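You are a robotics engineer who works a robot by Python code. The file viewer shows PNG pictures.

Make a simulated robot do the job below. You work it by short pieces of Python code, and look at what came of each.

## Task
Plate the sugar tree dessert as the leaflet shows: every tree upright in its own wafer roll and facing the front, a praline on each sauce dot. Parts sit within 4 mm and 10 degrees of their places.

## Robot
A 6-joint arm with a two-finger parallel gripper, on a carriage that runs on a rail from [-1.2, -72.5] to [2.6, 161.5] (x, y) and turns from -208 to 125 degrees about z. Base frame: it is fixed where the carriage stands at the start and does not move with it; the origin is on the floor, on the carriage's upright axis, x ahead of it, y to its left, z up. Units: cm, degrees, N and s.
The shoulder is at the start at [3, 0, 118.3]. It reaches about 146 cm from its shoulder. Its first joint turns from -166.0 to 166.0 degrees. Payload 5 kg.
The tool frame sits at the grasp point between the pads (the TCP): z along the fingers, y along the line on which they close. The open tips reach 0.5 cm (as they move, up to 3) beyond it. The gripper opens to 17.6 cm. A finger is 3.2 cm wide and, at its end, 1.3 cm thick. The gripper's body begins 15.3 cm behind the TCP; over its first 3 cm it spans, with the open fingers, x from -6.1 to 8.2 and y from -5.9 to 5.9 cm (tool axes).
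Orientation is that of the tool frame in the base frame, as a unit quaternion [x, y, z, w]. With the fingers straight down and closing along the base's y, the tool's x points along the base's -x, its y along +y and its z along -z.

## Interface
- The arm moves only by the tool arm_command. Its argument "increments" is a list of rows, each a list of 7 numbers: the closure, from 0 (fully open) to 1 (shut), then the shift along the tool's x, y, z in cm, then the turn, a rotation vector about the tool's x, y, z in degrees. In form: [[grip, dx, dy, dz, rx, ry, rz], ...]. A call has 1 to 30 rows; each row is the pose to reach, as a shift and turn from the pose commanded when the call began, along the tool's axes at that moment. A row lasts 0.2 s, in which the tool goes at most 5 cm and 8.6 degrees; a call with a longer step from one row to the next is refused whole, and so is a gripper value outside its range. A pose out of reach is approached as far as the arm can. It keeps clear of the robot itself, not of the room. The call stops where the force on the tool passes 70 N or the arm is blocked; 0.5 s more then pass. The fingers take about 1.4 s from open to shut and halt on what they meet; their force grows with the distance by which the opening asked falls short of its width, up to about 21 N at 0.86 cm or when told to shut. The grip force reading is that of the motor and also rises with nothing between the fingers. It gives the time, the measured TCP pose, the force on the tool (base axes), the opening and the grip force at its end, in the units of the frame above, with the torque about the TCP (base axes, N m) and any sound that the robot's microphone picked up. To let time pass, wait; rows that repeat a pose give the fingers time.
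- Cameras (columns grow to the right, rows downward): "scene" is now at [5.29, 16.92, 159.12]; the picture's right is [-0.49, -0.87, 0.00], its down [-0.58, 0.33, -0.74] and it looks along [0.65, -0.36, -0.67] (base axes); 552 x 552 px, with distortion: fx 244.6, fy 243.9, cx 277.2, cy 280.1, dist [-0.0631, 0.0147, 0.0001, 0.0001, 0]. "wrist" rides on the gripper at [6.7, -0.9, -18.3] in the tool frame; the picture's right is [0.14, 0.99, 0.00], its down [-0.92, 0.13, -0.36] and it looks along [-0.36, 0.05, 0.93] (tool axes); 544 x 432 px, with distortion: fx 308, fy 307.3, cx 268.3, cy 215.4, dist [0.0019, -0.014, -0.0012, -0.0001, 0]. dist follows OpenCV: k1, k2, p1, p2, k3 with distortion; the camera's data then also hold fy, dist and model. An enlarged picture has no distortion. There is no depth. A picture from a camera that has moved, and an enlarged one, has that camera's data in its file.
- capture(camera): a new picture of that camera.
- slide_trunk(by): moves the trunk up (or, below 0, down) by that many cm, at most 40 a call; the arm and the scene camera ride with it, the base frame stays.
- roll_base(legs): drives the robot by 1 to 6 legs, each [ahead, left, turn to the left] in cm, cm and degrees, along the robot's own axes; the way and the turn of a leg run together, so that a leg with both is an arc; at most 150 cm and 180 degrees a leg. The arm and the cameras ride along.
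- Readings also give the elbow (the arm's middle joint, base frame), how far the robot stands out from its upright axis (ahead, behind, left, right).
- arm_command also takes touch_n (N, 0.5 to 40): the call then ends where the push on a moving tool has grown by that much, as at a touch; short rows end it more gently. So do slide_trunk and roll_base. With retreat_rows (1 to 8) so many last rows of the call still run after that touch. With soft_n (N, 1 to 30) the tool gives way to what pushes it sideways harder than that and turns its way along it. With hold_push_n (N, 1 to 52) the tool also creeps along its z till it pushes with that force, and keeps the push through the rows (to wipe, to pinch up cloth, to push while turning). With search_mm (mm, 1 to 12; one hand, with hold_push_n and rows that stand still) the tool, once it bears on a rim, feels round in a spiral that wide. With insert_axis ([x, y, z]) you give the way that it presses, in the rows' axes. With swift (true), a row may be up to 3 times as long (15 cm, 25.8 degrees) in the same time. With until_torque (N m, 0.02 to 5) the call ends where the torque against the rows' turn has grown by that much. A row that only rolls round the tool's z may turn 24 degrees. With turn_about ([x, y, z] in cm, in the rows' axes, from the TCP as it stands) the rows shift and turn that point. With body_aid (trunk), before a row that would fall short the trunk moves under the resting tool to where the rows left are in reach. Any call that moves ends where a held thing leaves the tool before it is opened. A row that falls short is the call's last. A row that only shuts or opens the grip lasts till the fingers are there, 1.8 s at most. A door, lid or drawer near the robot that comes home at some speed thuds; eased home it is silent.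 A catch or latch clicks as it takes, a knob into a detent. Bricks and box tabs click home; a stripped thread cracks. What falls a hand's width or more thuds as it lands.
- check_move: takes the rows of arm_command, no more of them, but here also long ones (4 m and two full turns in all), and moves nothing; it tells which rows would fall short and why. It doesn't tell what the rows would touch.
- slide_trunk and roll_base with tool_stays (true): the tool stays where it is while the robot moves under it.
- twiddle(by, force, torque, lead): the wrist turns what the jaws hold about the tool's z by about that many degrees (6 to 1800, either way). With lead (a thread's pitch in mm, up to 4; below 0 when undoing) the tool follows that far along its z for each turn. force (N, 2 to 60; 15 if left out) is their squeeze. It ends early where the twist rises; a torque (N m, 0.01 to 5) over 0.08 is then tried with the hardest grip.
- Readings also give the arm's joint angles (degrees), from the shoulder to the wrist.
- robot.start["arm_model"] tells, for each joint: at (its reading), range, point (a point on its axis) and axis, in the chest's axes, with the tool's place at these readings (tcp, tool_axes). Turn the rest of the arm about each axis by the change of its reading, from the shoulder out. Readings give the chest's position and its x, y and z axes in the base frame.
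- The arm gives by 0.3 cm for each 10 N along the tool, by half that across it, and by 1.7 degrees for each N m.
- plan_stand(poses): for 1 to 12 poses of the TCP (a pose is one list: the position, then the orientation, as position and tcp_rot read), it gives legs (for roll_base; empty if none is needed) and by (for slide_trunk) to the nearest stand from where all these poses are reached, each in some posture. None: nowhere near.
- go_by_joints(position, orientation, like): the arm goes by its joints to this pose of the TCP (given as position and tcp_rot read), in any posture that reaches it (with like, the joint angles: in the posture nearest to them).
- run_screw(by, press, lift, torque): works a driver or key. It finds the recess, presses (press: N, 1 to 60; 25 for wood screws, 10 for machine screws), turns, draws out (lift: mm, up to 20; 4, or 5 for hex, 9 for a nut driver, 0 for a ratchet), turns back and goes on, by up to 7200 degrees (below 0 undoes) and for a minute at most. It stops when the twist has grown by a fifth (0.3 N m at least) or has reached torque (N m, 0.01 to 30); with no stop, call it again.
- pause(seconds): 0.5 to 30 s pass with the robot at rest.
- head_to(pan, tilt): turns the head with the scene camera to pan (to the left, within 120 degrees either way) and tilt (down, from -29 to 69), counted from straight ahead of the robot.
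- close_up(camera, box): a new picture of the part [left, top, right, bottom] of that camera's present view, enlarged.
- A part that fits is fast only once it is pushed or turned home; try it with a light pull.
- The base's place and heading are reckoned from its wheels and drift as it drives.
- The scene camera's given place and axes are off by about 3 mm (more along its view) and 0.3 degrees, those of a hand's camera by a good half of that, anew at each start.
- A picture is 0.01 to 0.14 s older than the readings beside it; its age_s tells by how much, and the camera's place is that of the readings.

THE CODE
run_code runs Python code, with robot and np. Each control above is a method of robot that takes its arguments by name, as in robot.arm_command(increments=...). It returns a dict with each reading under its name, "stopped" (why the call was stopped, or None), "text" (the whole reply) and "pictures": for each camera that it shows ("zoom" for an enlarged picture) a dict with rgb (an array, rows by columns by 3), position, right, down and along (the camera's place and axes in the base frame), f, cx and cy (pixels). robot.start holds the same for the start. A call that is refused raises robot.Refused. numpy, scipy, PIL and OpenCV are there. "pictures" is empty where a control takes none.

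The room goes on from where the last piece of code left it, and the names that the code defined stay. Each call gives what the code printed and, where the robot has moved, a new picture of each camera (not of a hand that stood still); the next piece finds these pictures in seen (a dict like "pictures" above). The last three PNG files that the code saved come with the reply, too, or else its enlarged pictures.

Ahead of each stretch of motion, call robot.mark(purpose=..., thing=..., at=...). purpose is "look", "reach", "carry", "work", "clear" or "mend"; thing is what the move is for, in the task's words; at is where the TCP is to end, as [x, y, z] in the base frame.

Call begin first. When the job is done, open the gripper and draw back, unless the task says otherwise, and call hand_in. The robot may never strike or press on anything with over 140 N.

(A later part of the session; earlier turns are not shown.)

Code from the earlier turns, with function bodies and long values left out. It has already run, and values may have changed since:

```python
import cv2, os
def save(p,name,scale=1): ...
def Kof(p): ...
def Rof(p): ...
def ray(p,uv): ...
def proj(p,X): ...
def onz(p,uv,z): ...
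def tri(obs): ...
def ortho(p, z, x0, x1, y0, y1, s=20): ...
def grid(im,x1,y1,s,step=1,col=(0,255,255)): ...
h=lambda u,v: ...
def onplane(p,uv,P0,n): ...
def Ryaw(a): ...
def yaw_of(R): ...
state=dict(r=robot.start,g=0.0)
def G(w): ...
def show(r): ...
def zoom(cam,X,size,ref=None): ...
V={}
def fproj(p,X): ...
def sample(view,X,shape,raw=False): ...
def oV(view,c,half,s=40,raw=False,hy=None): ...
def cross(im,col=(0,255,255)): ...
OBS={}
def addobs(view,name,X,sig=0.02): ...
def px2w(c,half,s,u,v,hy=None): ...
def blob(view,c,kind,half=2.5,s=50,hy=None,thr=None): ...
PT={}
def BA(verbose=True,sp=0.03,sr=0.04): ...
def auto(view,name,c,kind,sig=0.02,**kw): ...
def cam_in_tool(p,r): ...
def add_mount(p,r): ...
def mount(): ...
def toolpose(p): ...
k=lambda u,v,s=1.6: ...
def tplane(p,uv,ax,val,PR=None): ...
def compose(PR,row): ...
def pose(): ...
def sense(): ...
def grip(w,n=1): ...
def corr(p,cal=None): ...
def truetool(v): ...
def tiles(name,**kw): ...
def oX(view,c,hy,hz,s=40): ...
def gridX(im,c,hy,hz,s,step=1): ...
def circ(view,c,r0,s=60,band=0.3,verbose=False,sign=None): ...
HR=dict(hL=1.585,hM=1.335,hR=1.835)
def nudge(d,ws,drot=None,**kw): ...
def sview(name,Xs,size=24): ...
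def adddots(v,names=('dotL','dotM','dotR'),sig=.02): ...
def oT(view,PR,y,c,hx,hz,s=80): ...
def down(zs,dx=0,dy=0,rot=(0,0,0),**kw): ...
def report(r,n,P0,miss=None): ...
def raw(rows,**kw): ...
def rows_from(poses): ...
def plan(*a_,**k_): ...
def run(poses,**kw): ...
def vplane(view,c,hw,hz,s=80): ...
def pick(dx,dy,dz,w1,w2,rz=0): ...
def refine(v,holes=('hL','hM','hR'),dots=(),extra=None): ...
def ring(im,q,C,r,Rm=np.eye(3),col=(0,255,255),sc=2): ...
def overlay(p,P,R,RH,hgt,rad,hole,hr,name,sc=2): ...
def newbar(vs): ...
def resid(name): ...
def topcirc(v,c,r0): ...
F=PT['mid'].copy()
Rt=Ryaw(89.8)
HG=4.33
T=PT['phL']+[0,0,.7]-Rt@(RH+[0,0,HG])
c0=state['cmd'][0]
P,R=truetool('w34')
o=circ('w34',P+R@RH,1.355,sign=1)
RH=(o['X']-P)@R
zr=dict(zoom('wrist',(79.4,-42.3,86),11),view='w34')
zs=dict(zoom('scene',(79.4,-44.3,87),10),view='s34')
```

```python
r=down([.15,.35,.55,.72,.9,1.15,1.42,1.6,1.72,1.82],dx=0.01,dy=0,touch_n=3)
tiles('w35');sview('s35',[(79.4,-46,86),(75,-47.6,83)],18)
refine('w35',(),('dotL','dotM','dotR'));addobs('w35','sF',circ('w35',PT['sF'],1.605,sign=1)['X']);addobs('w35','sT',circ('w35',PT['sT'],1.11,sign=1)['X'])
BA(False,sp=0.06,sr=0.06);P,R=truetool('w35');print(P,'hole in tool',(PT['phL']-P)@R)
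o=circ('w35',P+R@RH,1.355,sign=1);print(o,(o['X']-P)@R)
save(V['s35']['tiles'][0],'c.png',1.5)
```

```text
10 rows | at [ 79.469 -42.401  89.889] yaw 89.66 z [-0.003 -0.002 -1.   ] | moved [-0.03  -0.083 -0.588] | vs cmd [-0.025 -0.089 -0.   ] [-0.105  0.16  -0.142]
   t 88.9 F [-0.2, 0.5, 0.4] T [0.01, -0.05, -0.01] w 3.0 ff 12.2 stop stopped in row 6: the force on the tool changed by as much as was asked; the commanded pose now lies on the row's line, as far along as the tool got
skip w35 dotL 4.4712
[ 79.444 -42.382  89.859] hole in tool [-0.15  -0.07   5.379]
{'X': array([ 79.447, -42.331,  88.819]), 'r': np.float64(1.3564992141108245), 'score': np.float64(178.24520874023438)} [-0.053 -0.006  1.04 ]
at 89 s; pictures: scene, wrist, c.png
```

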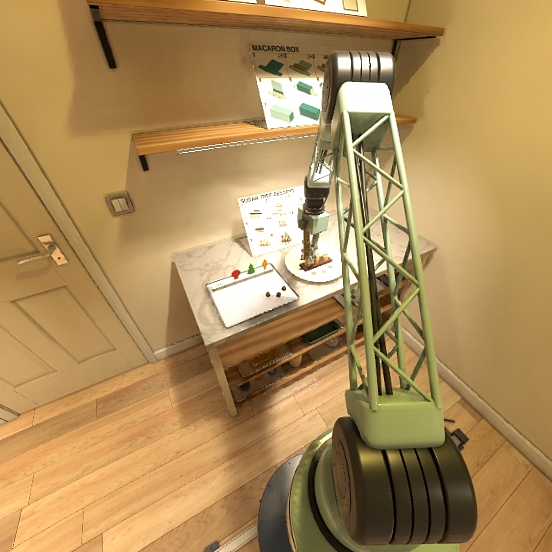

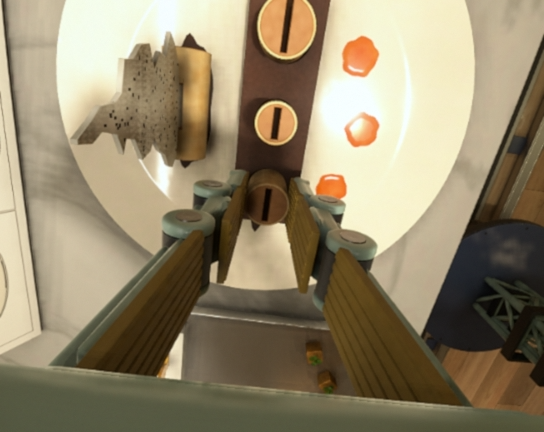

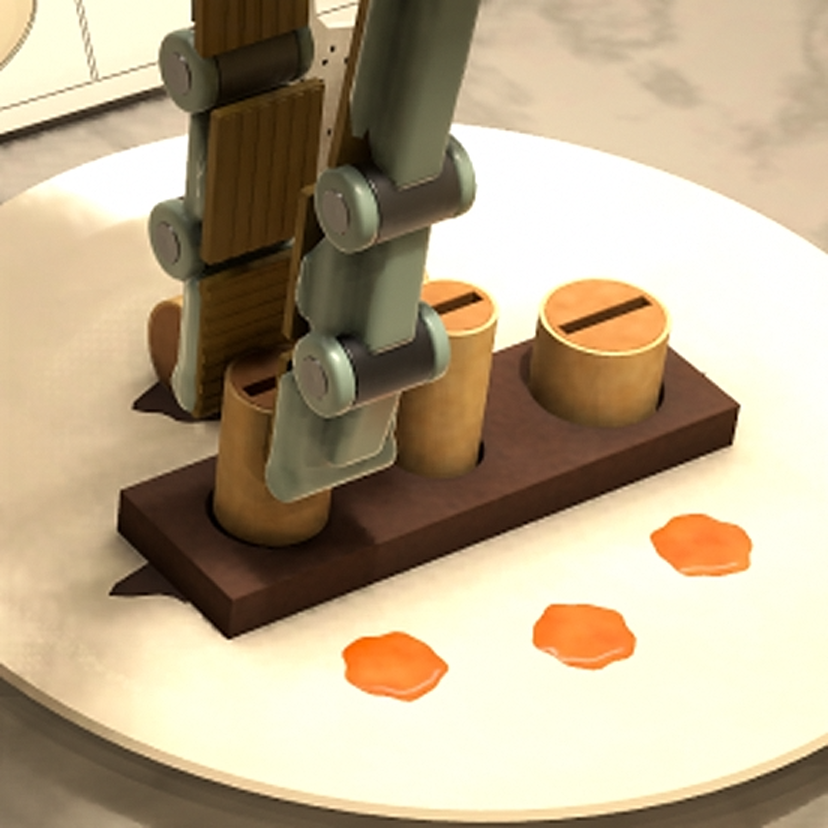

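```python
g=state['g']
r=raw([[g,-.06,-.04,z_,0,0,0] for z_ in (-.06,.05,.2,.45,.75,.95,1.08,1.18)],touch_n=3)
tiles('w36');sview('s36',[(79.4,-46,86),(75,-47.6,83)],18)
refine('w36',(),('dotL','dotM','dotR'));addobs('w36','sF',circ('w36',PT['sF'],1.605,sign=1)['X']);addobs('w36','sT',circ('w36',PT['sT'],1.11,sign=1)['X'])
BA(False,sp=0.06,sr=0.06);P,R=truetool('w36');print(P,'hole in tool',(PT['phL']-P)@R)
o=circ('w36',P+R@RH,1.355,sign=1);print(o,(o['X']-P)@R)
save(V['s36']['tiles'][0],'c.png',1.5)
```

```text
8 rows | at [ 79.482 -42.265  88.986] yaw 89.62 z [-0.003  0.001 -1.   ] | moved [ 0.014  0.137 -0.904] | vs cmd [-0.051 -0.012 -0.   ] [ 0.04   0.192 -0.175]
   t 91.0 F [-0.3, -0.1, 0.5] T [-0.02, 0.0, 0.03] w 3.0 ff 11.6 stop stopped in row 8: the force on the tool changed by as much as was asked; the commanded pose now lies on the row's line, as far along as the tool got
skip w36 dotL 4.262
[ 79.513 -42.267  88.98 ] hole in tool [-0.021  0.     4.497]
{'X': array([ 79.52 , -42.204,  87.94 ]), 'r': np.float64(1.3586154866038165), 'score': np.float64(178.7281036376953)} [-0.063 -0.01   1.04 ]
at 91 s; pictures: scene, wrist, c.png
```

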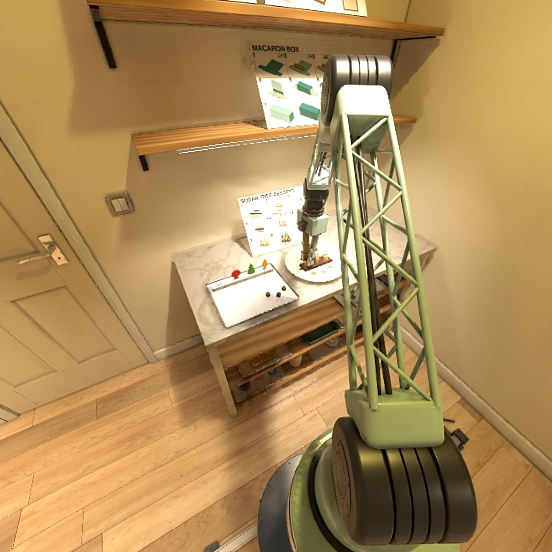

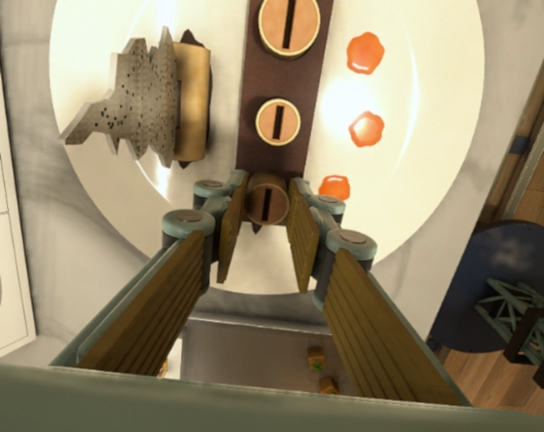

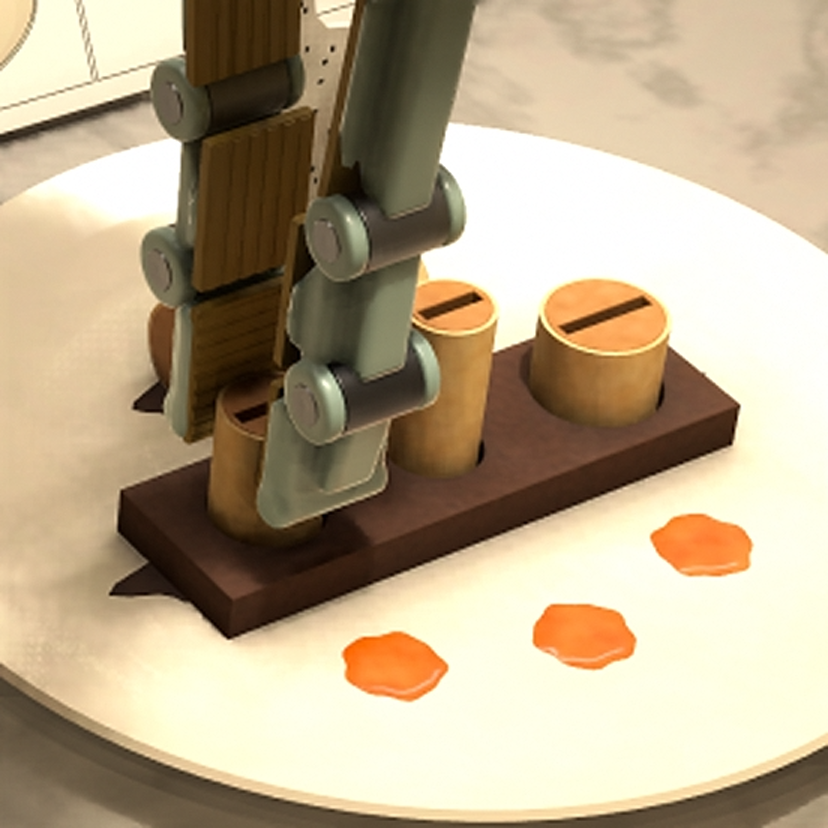

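```python
robot.mark(purpose='clear',thing='medium wafer roll',at=[79.45,-42.3,92.5])
grip(3.75);c0=state['cmd'][0]
r=run(plan([(c0[0]-.05,c0[1],92.5)],v=2.2,acc=.9))
tiles('w37');sview('s37',[(79.4,-46,86),(75,-47.6,83)],18)
refine('w37',(),('dotL','dotM','dotR'));refine('s37',(),('dotL','dotM','dotR'))
addobs('w37','sF',circ('w37',PT['sF'],1.605,sign=1)['X']);addobs('w37','sT',circ('w37',PT['sT'],1.11,sign=1)['X'])
o=circ('w37',(79.52,-42.2,87.92),1.355,sign=1);print(o);addobs('w37','sM',o['X']);PT['sM']=o['X']
save(V['s37']['tiles'][0],'c.png',1.5)
save(np.vstack([np.hstack([cross(oV(v,PT[n],2,100)) for n in ('sM','sT','sF')]) for v in ('w37','s37')]),'a.png');pk={n:PT[n].copy() for n in ('sM','sT','sF')}
robot.mark(purpose='reach',thing='green sugar tree',at=[87.3,-16,89.05])
r=run(plan([(80.5,-34,95),(87.3,-16,95.4),(87.3,-16,92.2)],yaw=89.1,w=2.8,blend=3,acc=1.1))
tiles('w38')
save(grid(oV('w38',(87.3,-16,84.27),2,70,hy=10),89.3,-6,70),'b.png')
```

```text
grip | at [ 79.482 -42.265  88.986] yaw 89.62 | vs cmd [-0.051 -0.012 -0.   ] t 91.5 F [0.7, -0.1, -0.3] w 3.7 ff 0.1 stop None
4 rows | at [ 79.461 -42.306  92.451] yaw 89.53 z [-0.001 -0.001 -1.   ] | moved [-0.021 -0.041  3.465] | vs cmd [-0.022 -0.053 -0.049] [-0.057  0.043 -0.271]
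   t 92.7 F [0.6, 0.0, 0.1] T [0.01, 0.01, -0.01] w 3.7 ff 0.1 stop None
skip w37 dotM 4.996
{'X': array([ 79.627, -42.248,  87.92 ]), 'r': np.float64(1.3561811315800754), 'score': np.float64(179.9966583251953)}
12 rows | at [ 87.153 -16.153  92.218] yaw 89.05 z [ 0.    -0.004 -1.   ] | moved [ 7.692 26.152 -0.233] | vs cmd [-0.147 -0.153  0.018] [-0.203 -0.006 -0.053]
   t 95.4 F [0.4, 0.3, 0.1] T [0.0, -0.04, 0.01] w 2.79 ff 0.1 stop None
at 95 s; pictures: scene, wrist, c.png, a.png, b.png
```

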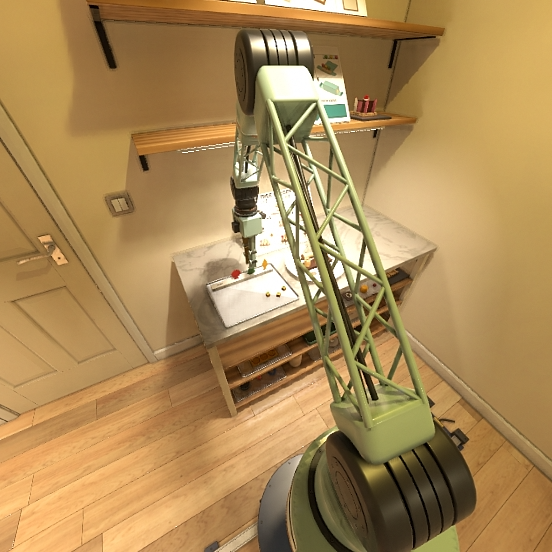

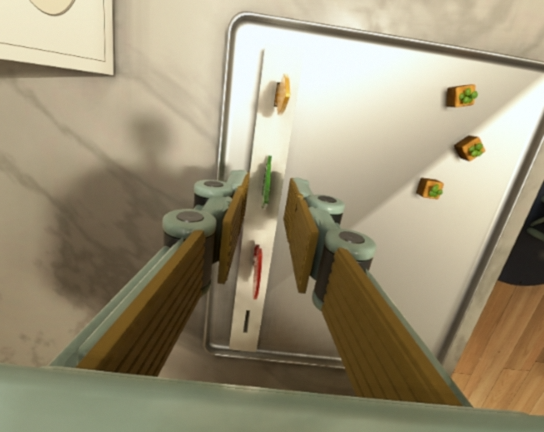

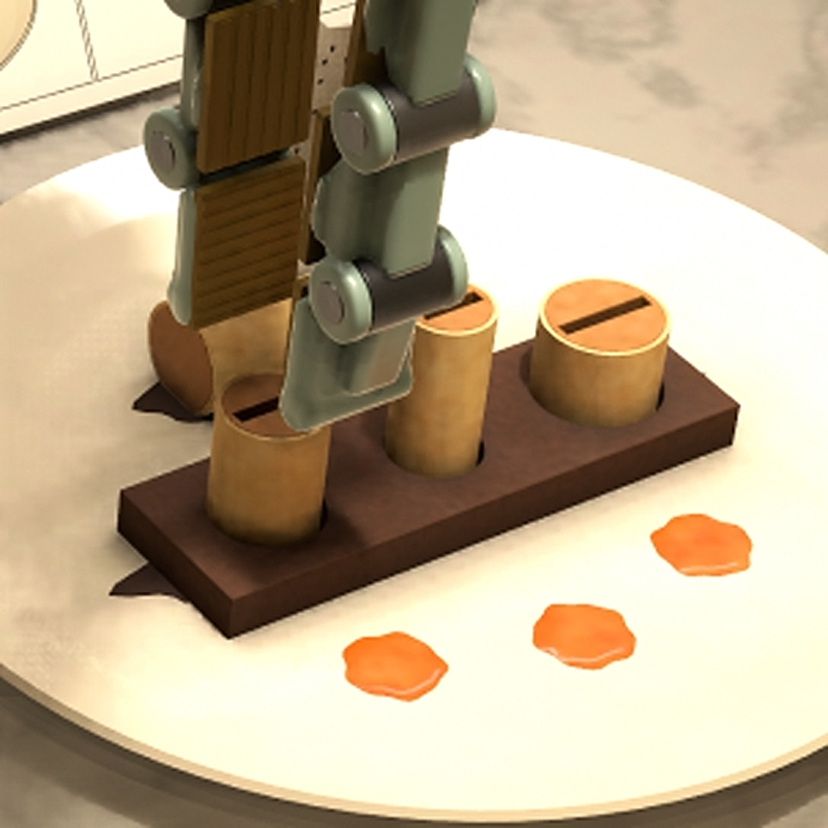

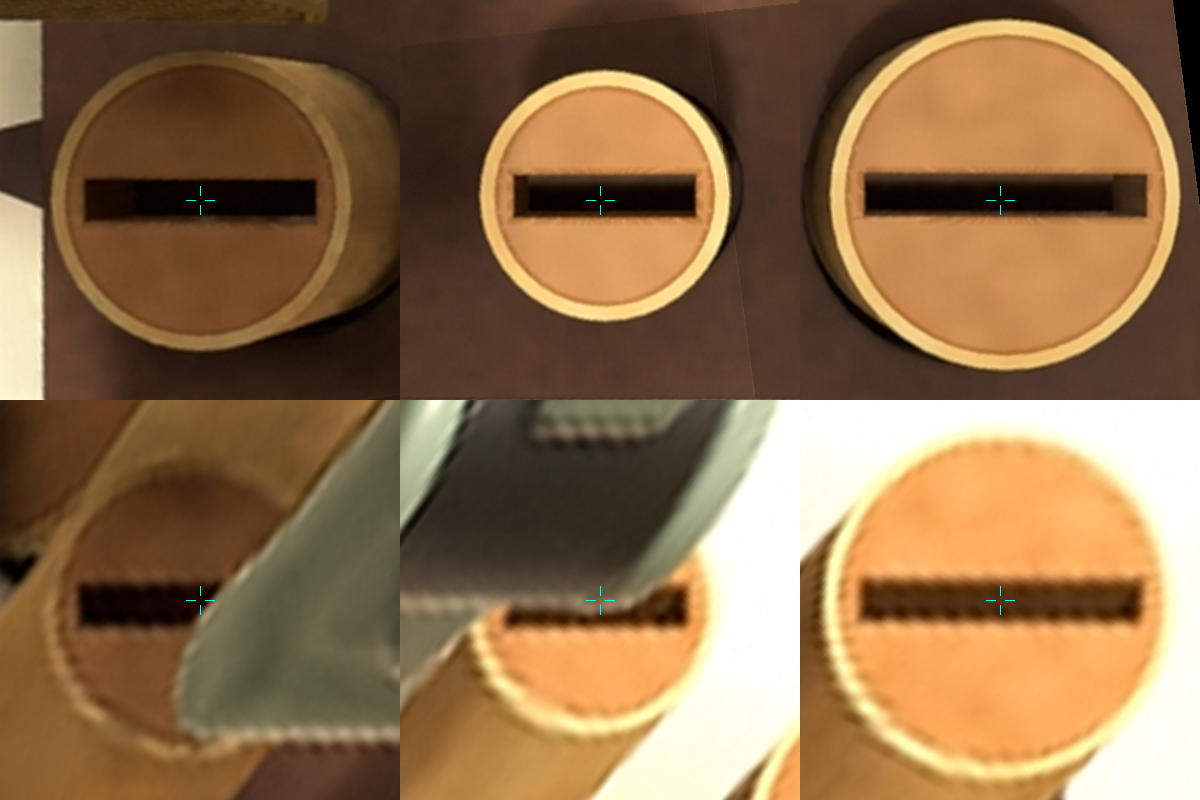

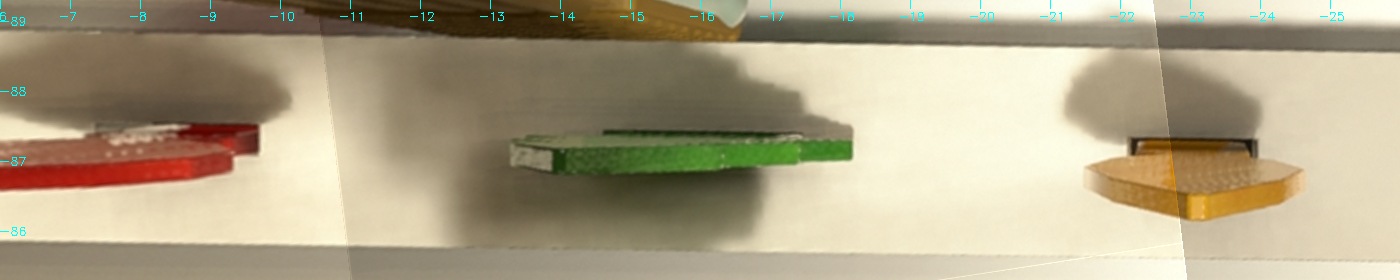

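```python
addobs('s37','sM',px2w(pk['sM'],2,100,77+116.5,206),.025);addobs('s37','sT',px2w(pk['sT'],2,100,196.5,207),.025);addobs('s37','sF',px2w(pk['sF'],2,100,201.5,200),.02)
BA(False,sp=0.06,sr=0.06);print({n:PT[n] for n in ('sM','sT','sF','phL','phM')})
r=pick(0,-.01,3.15,1.7,0)
tiles('w39');sview('s39',[(87.3,-16,86)],16);P,R=pose()
save(grid(oV('w39',(87.3,-16,84.27),2,70,hy=10),89.3,-6,70),'b.png')
save(np.hstack([V['s39']['tiles'][0]['rgb'][:480],cv2.resize(oT('s39',(P,R),.15,(0,4),4,3),(640,480))]),'c.png',1.4)
```

```text
{'sM': array([ 79.589, -42.192,  87.893]), 'sT': array([ 79.575, -47.585,  89.113]), 'sF': array([ 79.618, -53.032,  86.836]), 'phL': array([ 79.502, -42.244,  84.474]), 'phM': array([ 79.516, -47.638,  84.496])}
5 rows | at [ 87.307 -16.053  88.993] yaw 88.89 z [ 0.001  0.005 -1.   ] | moved [ 0.153  0.1   -3.225] | vs cmd [-0.003 -0.053 -0.057] [ 0.27  -0.054 -0.21 ]
   t 97.0 F [0.9, -0.5, 0.3] T [-0.01, 0.01, 0.01] w 0.3 ff 15.7 stop None
at 97 s; pictures: scene, wrist, b.png, c.png
```

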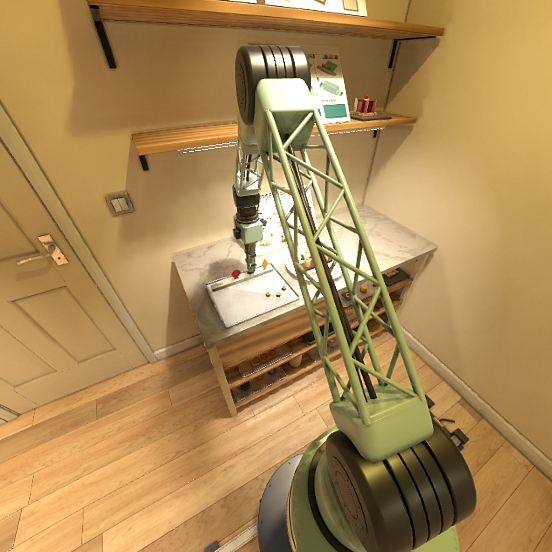

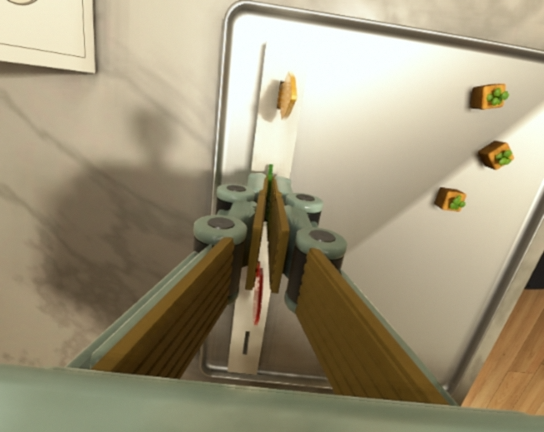

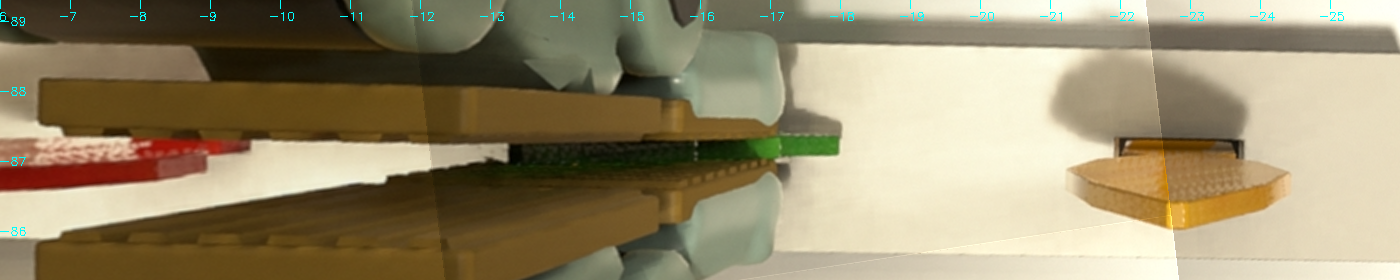

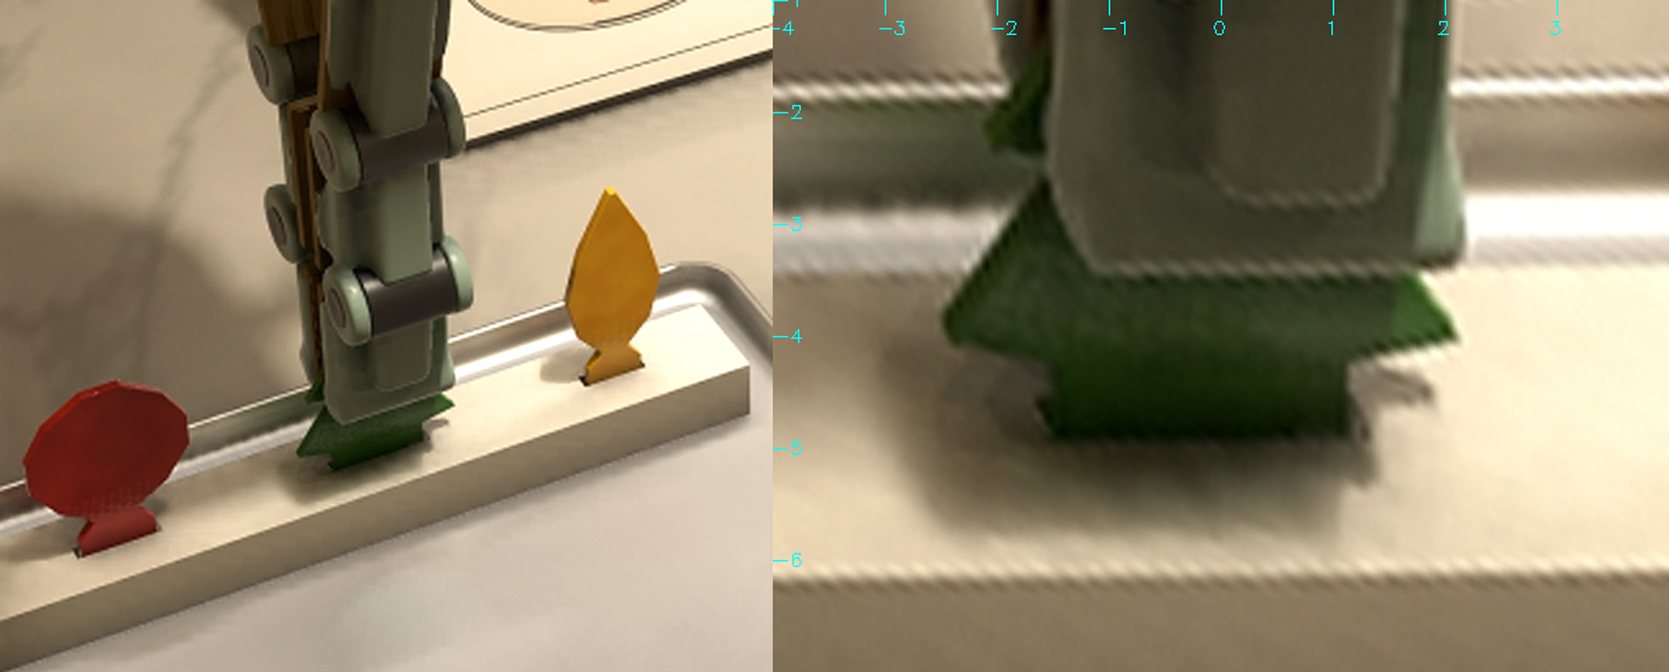

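```python
Rt=Ryaw(90.2);TH=np.array([-.15,0,6.25]);T=PT['sF']+[0,0,.8]-Rt@TH;print(T)
robot.mark(purpose='carry',thing='green sugar tree',at=list(map(float,T-[0,0,2.3])))
c0=state['cmd'][0]
r=run(plan([(c0[0],c0[1],97.6),(80,-34,97.6),(T[0],T[1],96.8),T],Rend=Rt,rspan=(.2,.8),blend=2.8,acc=1.0))
tiles('w40');sview('s40',[(79.4,-50,87),(75,-47.6,83)],16)
def refine2(v,tops=('sF','sT','sM'),dots=('dotL','dotM','dotR')):
    for n in tops:
        r0=dict(sF=1.605,sT=1.111,sM=1.356)[n];o=circ(v,PT[n],r0,sign=1)
        if o['score']>172 and abs(o['r']-r0)<.015: addobs(v,n,o['X'])
        else: print('skip',v,n,o)
    adddots(v,dots)
refine2('w40',('sT','sM'));adddots('s40',sig=.025)
BA(False,sp=0.06,sr=0.06);P,R=truetool('w40');print(P,R[:,2],yaw_of(R),state['cmd'][0]);print('slot in tool',(PT['sF']-P)@R)
zr=dict(zoom('wrist',PT['sF']+[0,-1,0],7),view='w40');save(zr,'b.png',2)
save(oT('s40',(P,R),.15,(0,5.5),4,3,120),'a.png');save(V['s40']['tiles'][0],'c.png',1.5)
```

```text
[ 79.618 -53.182  93.886]
16 rows | at [ 79.519 -53.376  93.864] yaw 90.16 z [-0.     0.002 -1.   ] | moved [ -7.788 -37.322   4.871] | vs cmd [-0.099 -0.193 -0.022] [ 0.099  0.006 -0.036]
   t 100.7 F [1.0, 0.7, -0.5] T [-0.01, 0.02, -0.03] w 0.3 ff 15.6 stop None
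skip w40 sT {'X': array([ 79.593, -47.55 ,  89.113]), 'r': np.float64(1.1315810634655805), 'score': np.float64(55.53641891479492)}
skip w40 sM {'X': array([ 79.495, -42.183,  87.893]), 'r': np.float64(1.3582459306157757), 'score': np.float64(115.27943420410156)}
skip w40 dotL None
skip w40 dotM 1.0972
skip w40 dotR 5.146
skip s40 dotL 5.6628
[ 79.519 -53.376  93.864] [-0.     0.002 -1.   ] 90.1635717709898 [ 79.618 -53.182  93.886]
slot in tool [-0.331 -0.101  7.029]
at 101 s; pictures: scene, wrist, b.png, a.png, c.png
```

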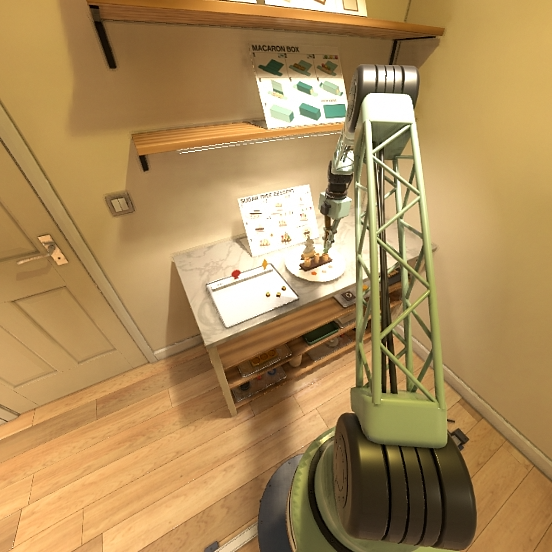

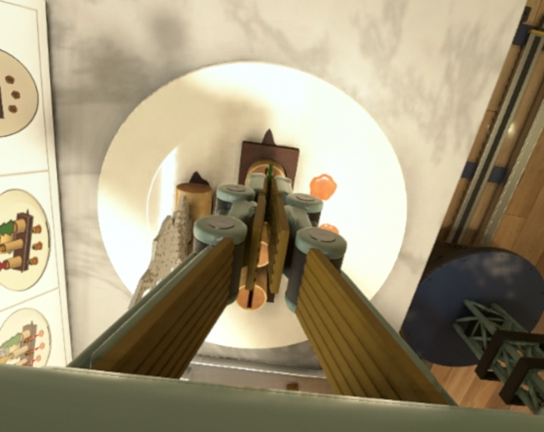

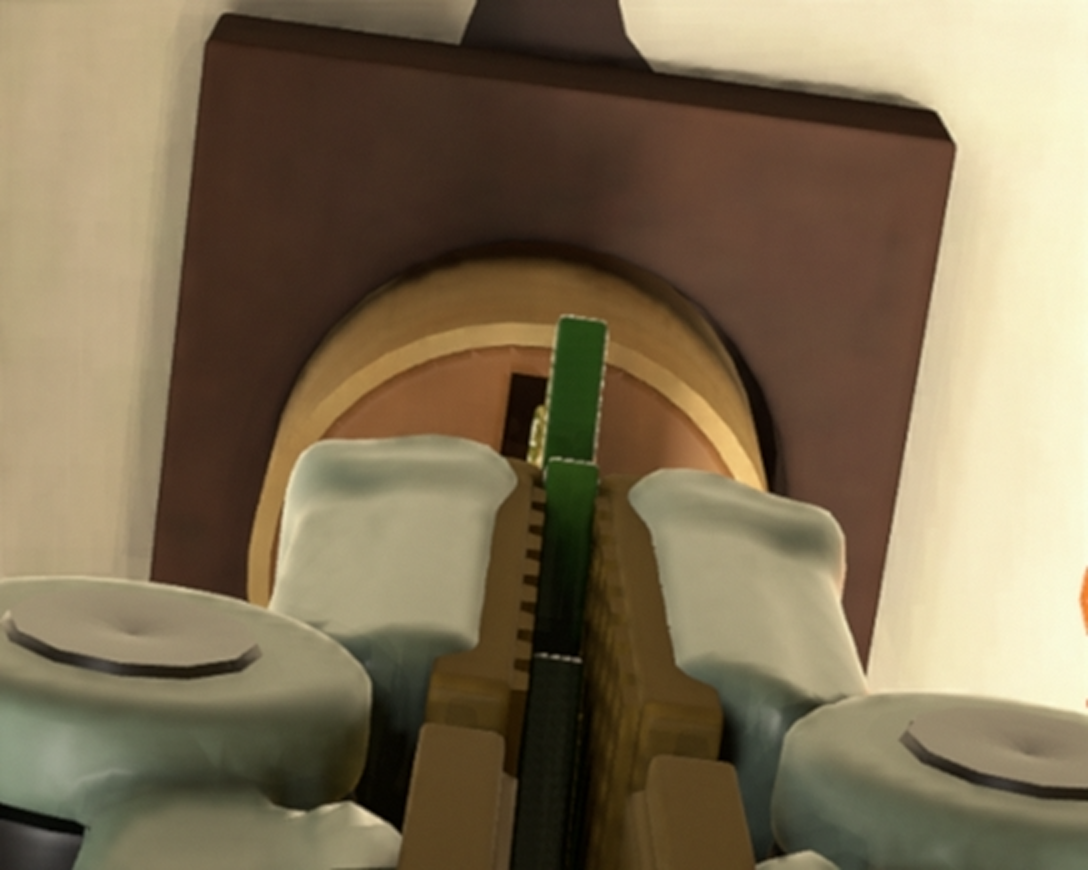

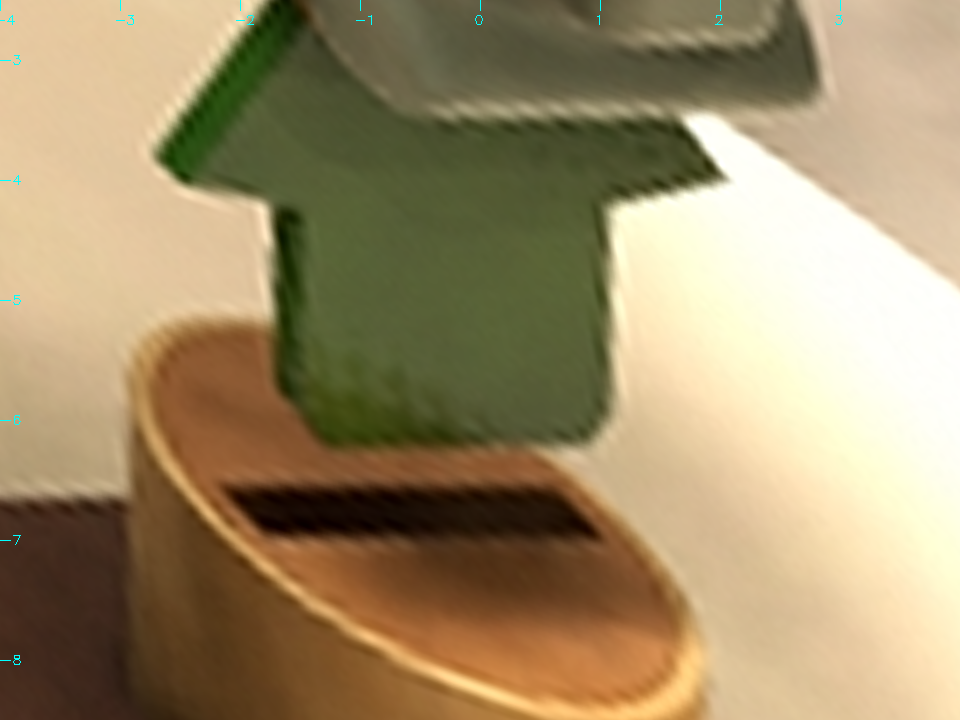

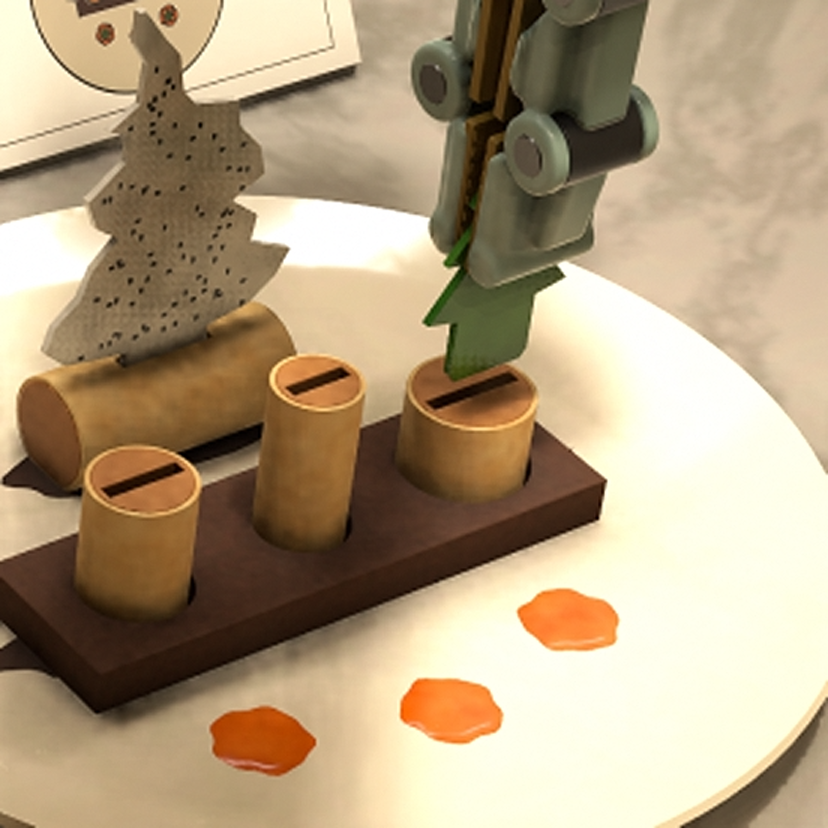

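```python
q=corr(zr);PR=(P,R)
print('slot corner',tplane(q,[h(511,374),h(502,450)],2,7.03,PR))
print('tab edge',tplane(q,[h(531,440)],2,6.1,PR))
print('branch',tplane(q,[h(558,319),h(608,323)],2,3.98,PR))
print('2nd',tplane(q,[h(547,461),h(598,465)],2,2.25,PR))
```

```text
slot corner [[ 1.057 -0.279  7.03 ]
 [ 0.556 -0.27   7.03 ]]
tab edge [[ 0.867 -0.121  6.1  ]]
branch [[ 2.076 -0.128  3.98 ]
 [ 2.093  0.153  3.98 ]]
2nd [[ 1.68  -0.137  2.25 ]
 [ 1.695  0.132  2.25 ]]
at 101 s; pictures: none, as the robot has not moved
```

```python
r=down([.15,.38,.6,.78,.95,1.2,1.55,1.9,2.15,2.3,2.42],dx=-.015,dy=-.01,touch_n=2.5)
tiles('w41');sview('s41',[(79.4,-50,87),(75,-47.6,83)],16);P,R=pose()
zr=dict(zoom('wrist',PT['sF']+[0,-1,0],7),view='w41');save(zr,'b.png',2);save(V['s41']['tiles'][0],'c.png',1.5)
```

```text
11 rows | at [ 79.641 -53.237  91.553] yaw 90.03 z [-0.     0.003 -1.   ] | moved [ 0.122  0.139 -2.311] | vs cmd [ 0.013 -0.069 -0.   ] [ 0.182  0.017 -0.171]
   t 103.8 F [-0.3, -0.5, 0.2] T [-0.02, 0.01, 0.01] w 0.3 ff 15.4 stop stopped in row 11: the force on the tool changed by as much as was asked; the commanded pose now lies on the row's line, as far along as the tool got
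at 104 s; pictures: scene, wrist, b.png, c.png
```

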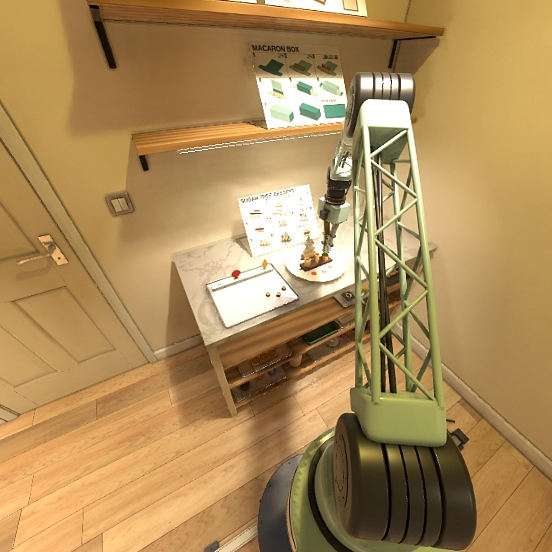

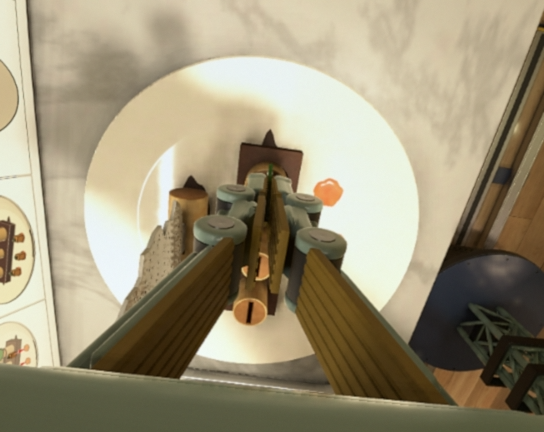

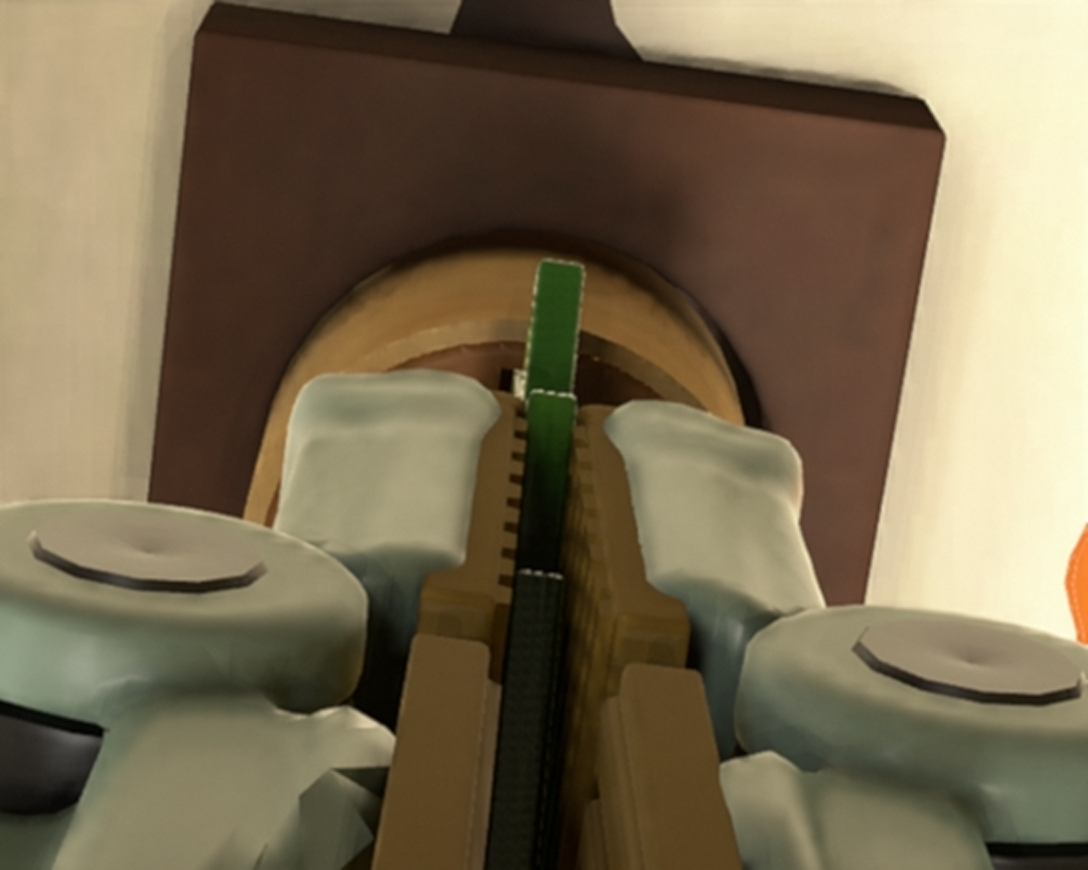

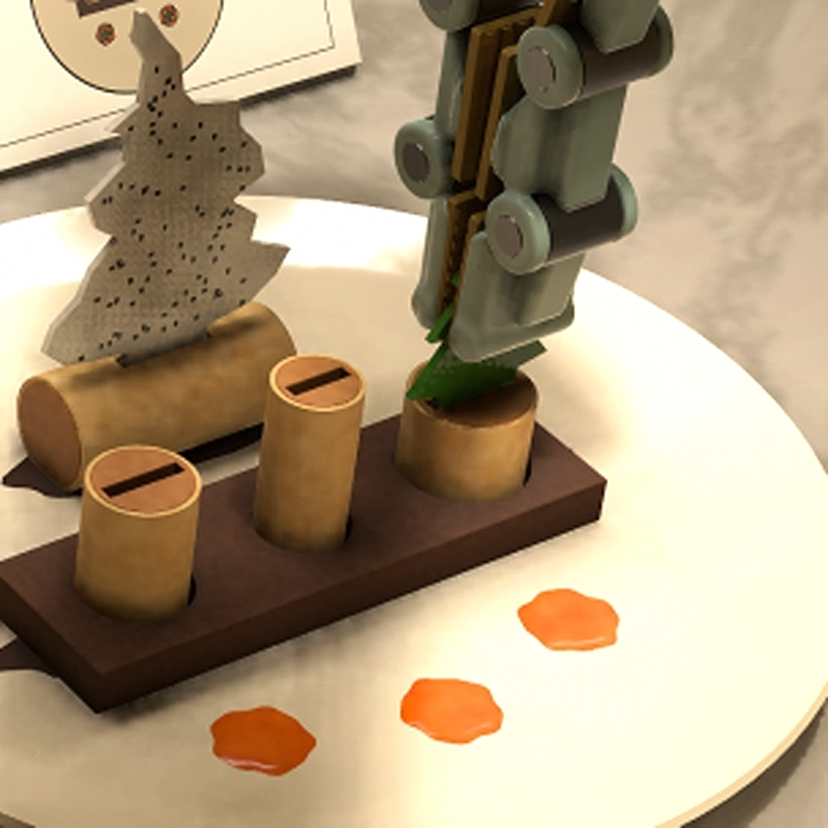

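```python
robot.mark(purpose='clear',thing='green sugar tree',at=[79.6,-53.2,97.2])
grip(2.0);c0=state['cmd'][0]
r=run(plan([(c0[0],c0[1],97.2)],v=2.6,acc=1.0))
tiles('w42');sview('s42',[(79.4,-50,88),(75,-47.6,83)],16)
save(V['s42']['tiles'][0],'c.png',1.5);save(zoom('wrist',PT['sF']+[0,0,1],9),'a.png',1.5)
robot.mark(purpose='reach',thing='yellow sugar tree',at=[87.2,-23,89.0])
r=run(plan([(80,-37,97),(87.17,-23,95.4),(87.17,-23,92.2)],yaw=89.1,w=2.8,blend=3,acc=1.1))
tiles('w43')
save(grid(oV('w43',(87.3,-16,84.27),2,70,hy=10),89.3,-6,70),'b.png')
```

```text
grip | at [ 79.651 -53.237  91.553] yaw 90.03 | vs cmd [ 0.023 -0.07  -0.   ] t 104.3 F [0.2, 0.0, 0.1] w 2.0 ff 0.0 stop None
5 rows | at [ 79.493 -53.352  97.204] yaw 90.15 z [ 0.     0.002 -1.   ] | moved [-0.158 -0.115  5.652] | vs cmd [-0.135 -0.184  0.004] [ 0.111 -0.002 -0.052]
   t 105.8 F [0.5, -0.2, 0.4] T [0.03, 0.0, 0.01] w 2.0 ff 0.0 stop None
12 rows | at [ 87.229 -23.068  92.209] yaw 89.30 z [ 0.006  0.    -1.   ] | moved [ 7.735 30.284 -4.995] | vs cmd [ 0.059 -0.068  0.009] [ 0.022 -0.333  0.199]
   t 108.8 F [0.2, -0.1, -0.6] T [0.0, 0.04, -0.03] w 2.74 ff 0.1 stop None
at 109 s; pictures: scene, wrist, c.png, a.png, b.png
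```

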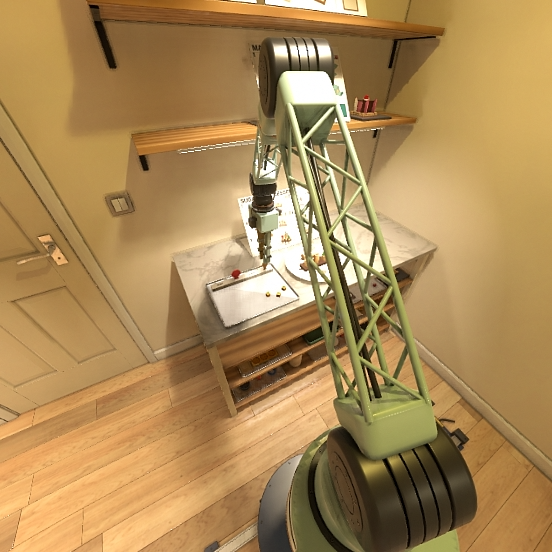

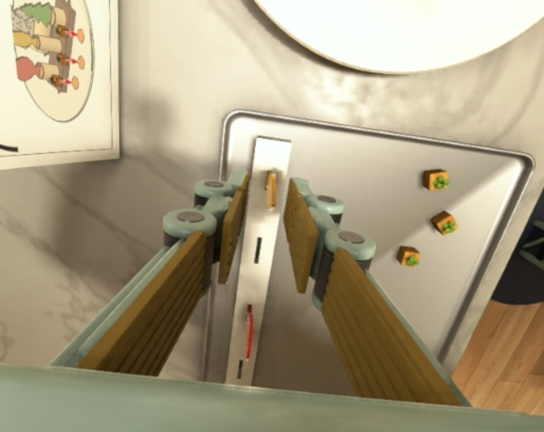

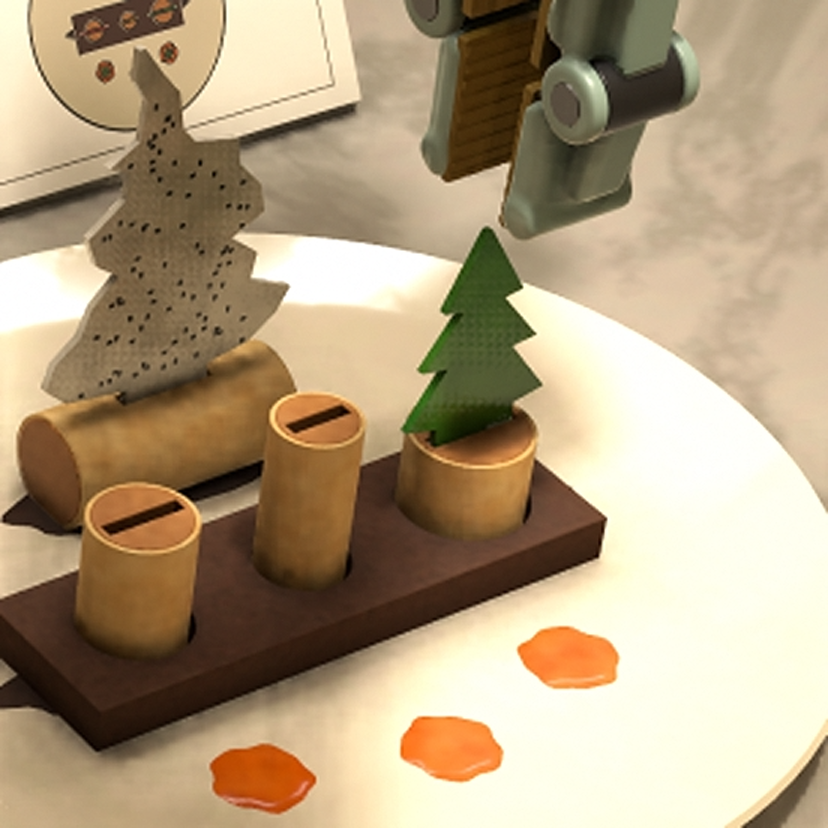

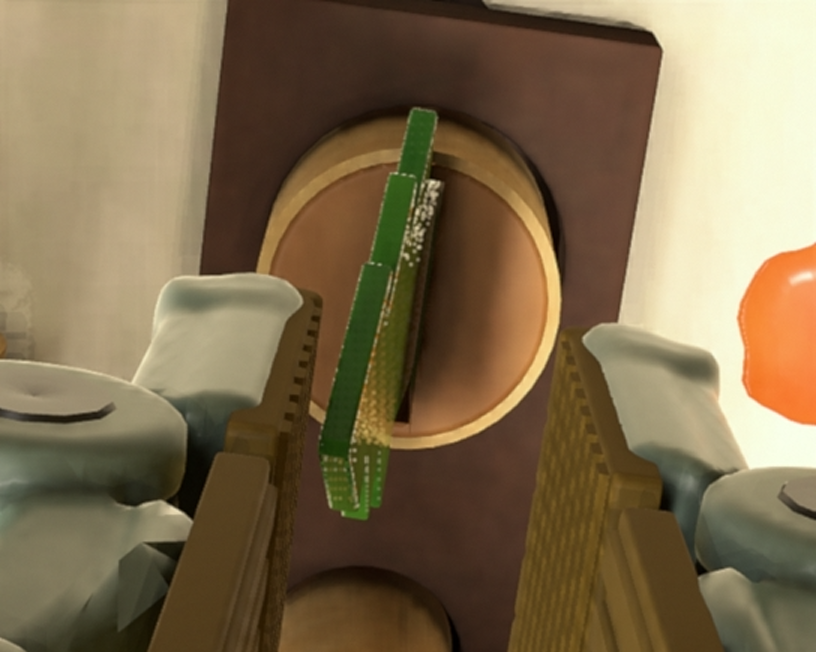

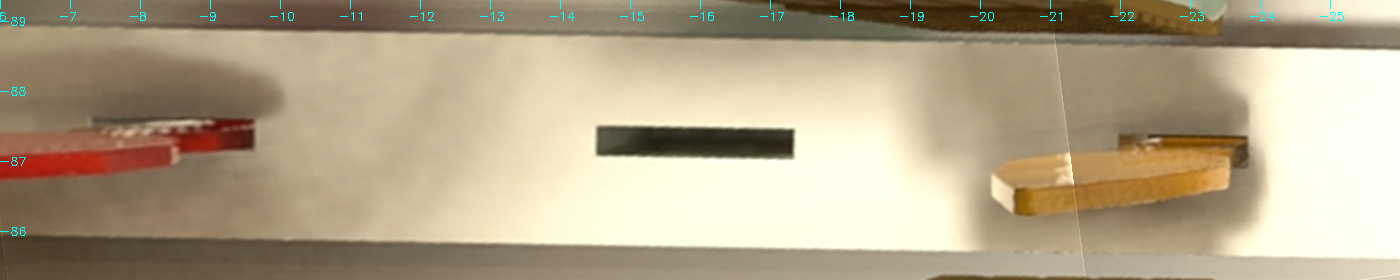

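```python
r=pick(-.03,0,3.2,1.8,0)
tiles('w44');sview('s44',[(87.2,-23,86)],16);P,R=pose()
save(grid(oV('w44',(87.3,-16,84.27),2,70,hy=10),89.3,-6,70),'b.png')
save(np.hstack([V['s44']['tiles'][0]['rgb'][:480],cv2.resize(oT('s44',(P,R),.15,(0,4),4,3),(640,480))]),'c.png',1.4)
```

```text
5 rows | at [ 87.148 -22.98   89.003] yaw 89.32 z [ 0.004  0.004 -1.   ] | moved [-0.081  0.087 -3.206] | vs cmd [-0.023 -0.01   0.003] [ 0.211 -0.246  0.222]
   t 110.6 F [-0.2, 0.0, -0.5] T [0.02, 0.01, 0.02] w 0.28 ff 15.7 stop None
at 111 s; pictures: scene, wrist, b.png, c.png
```

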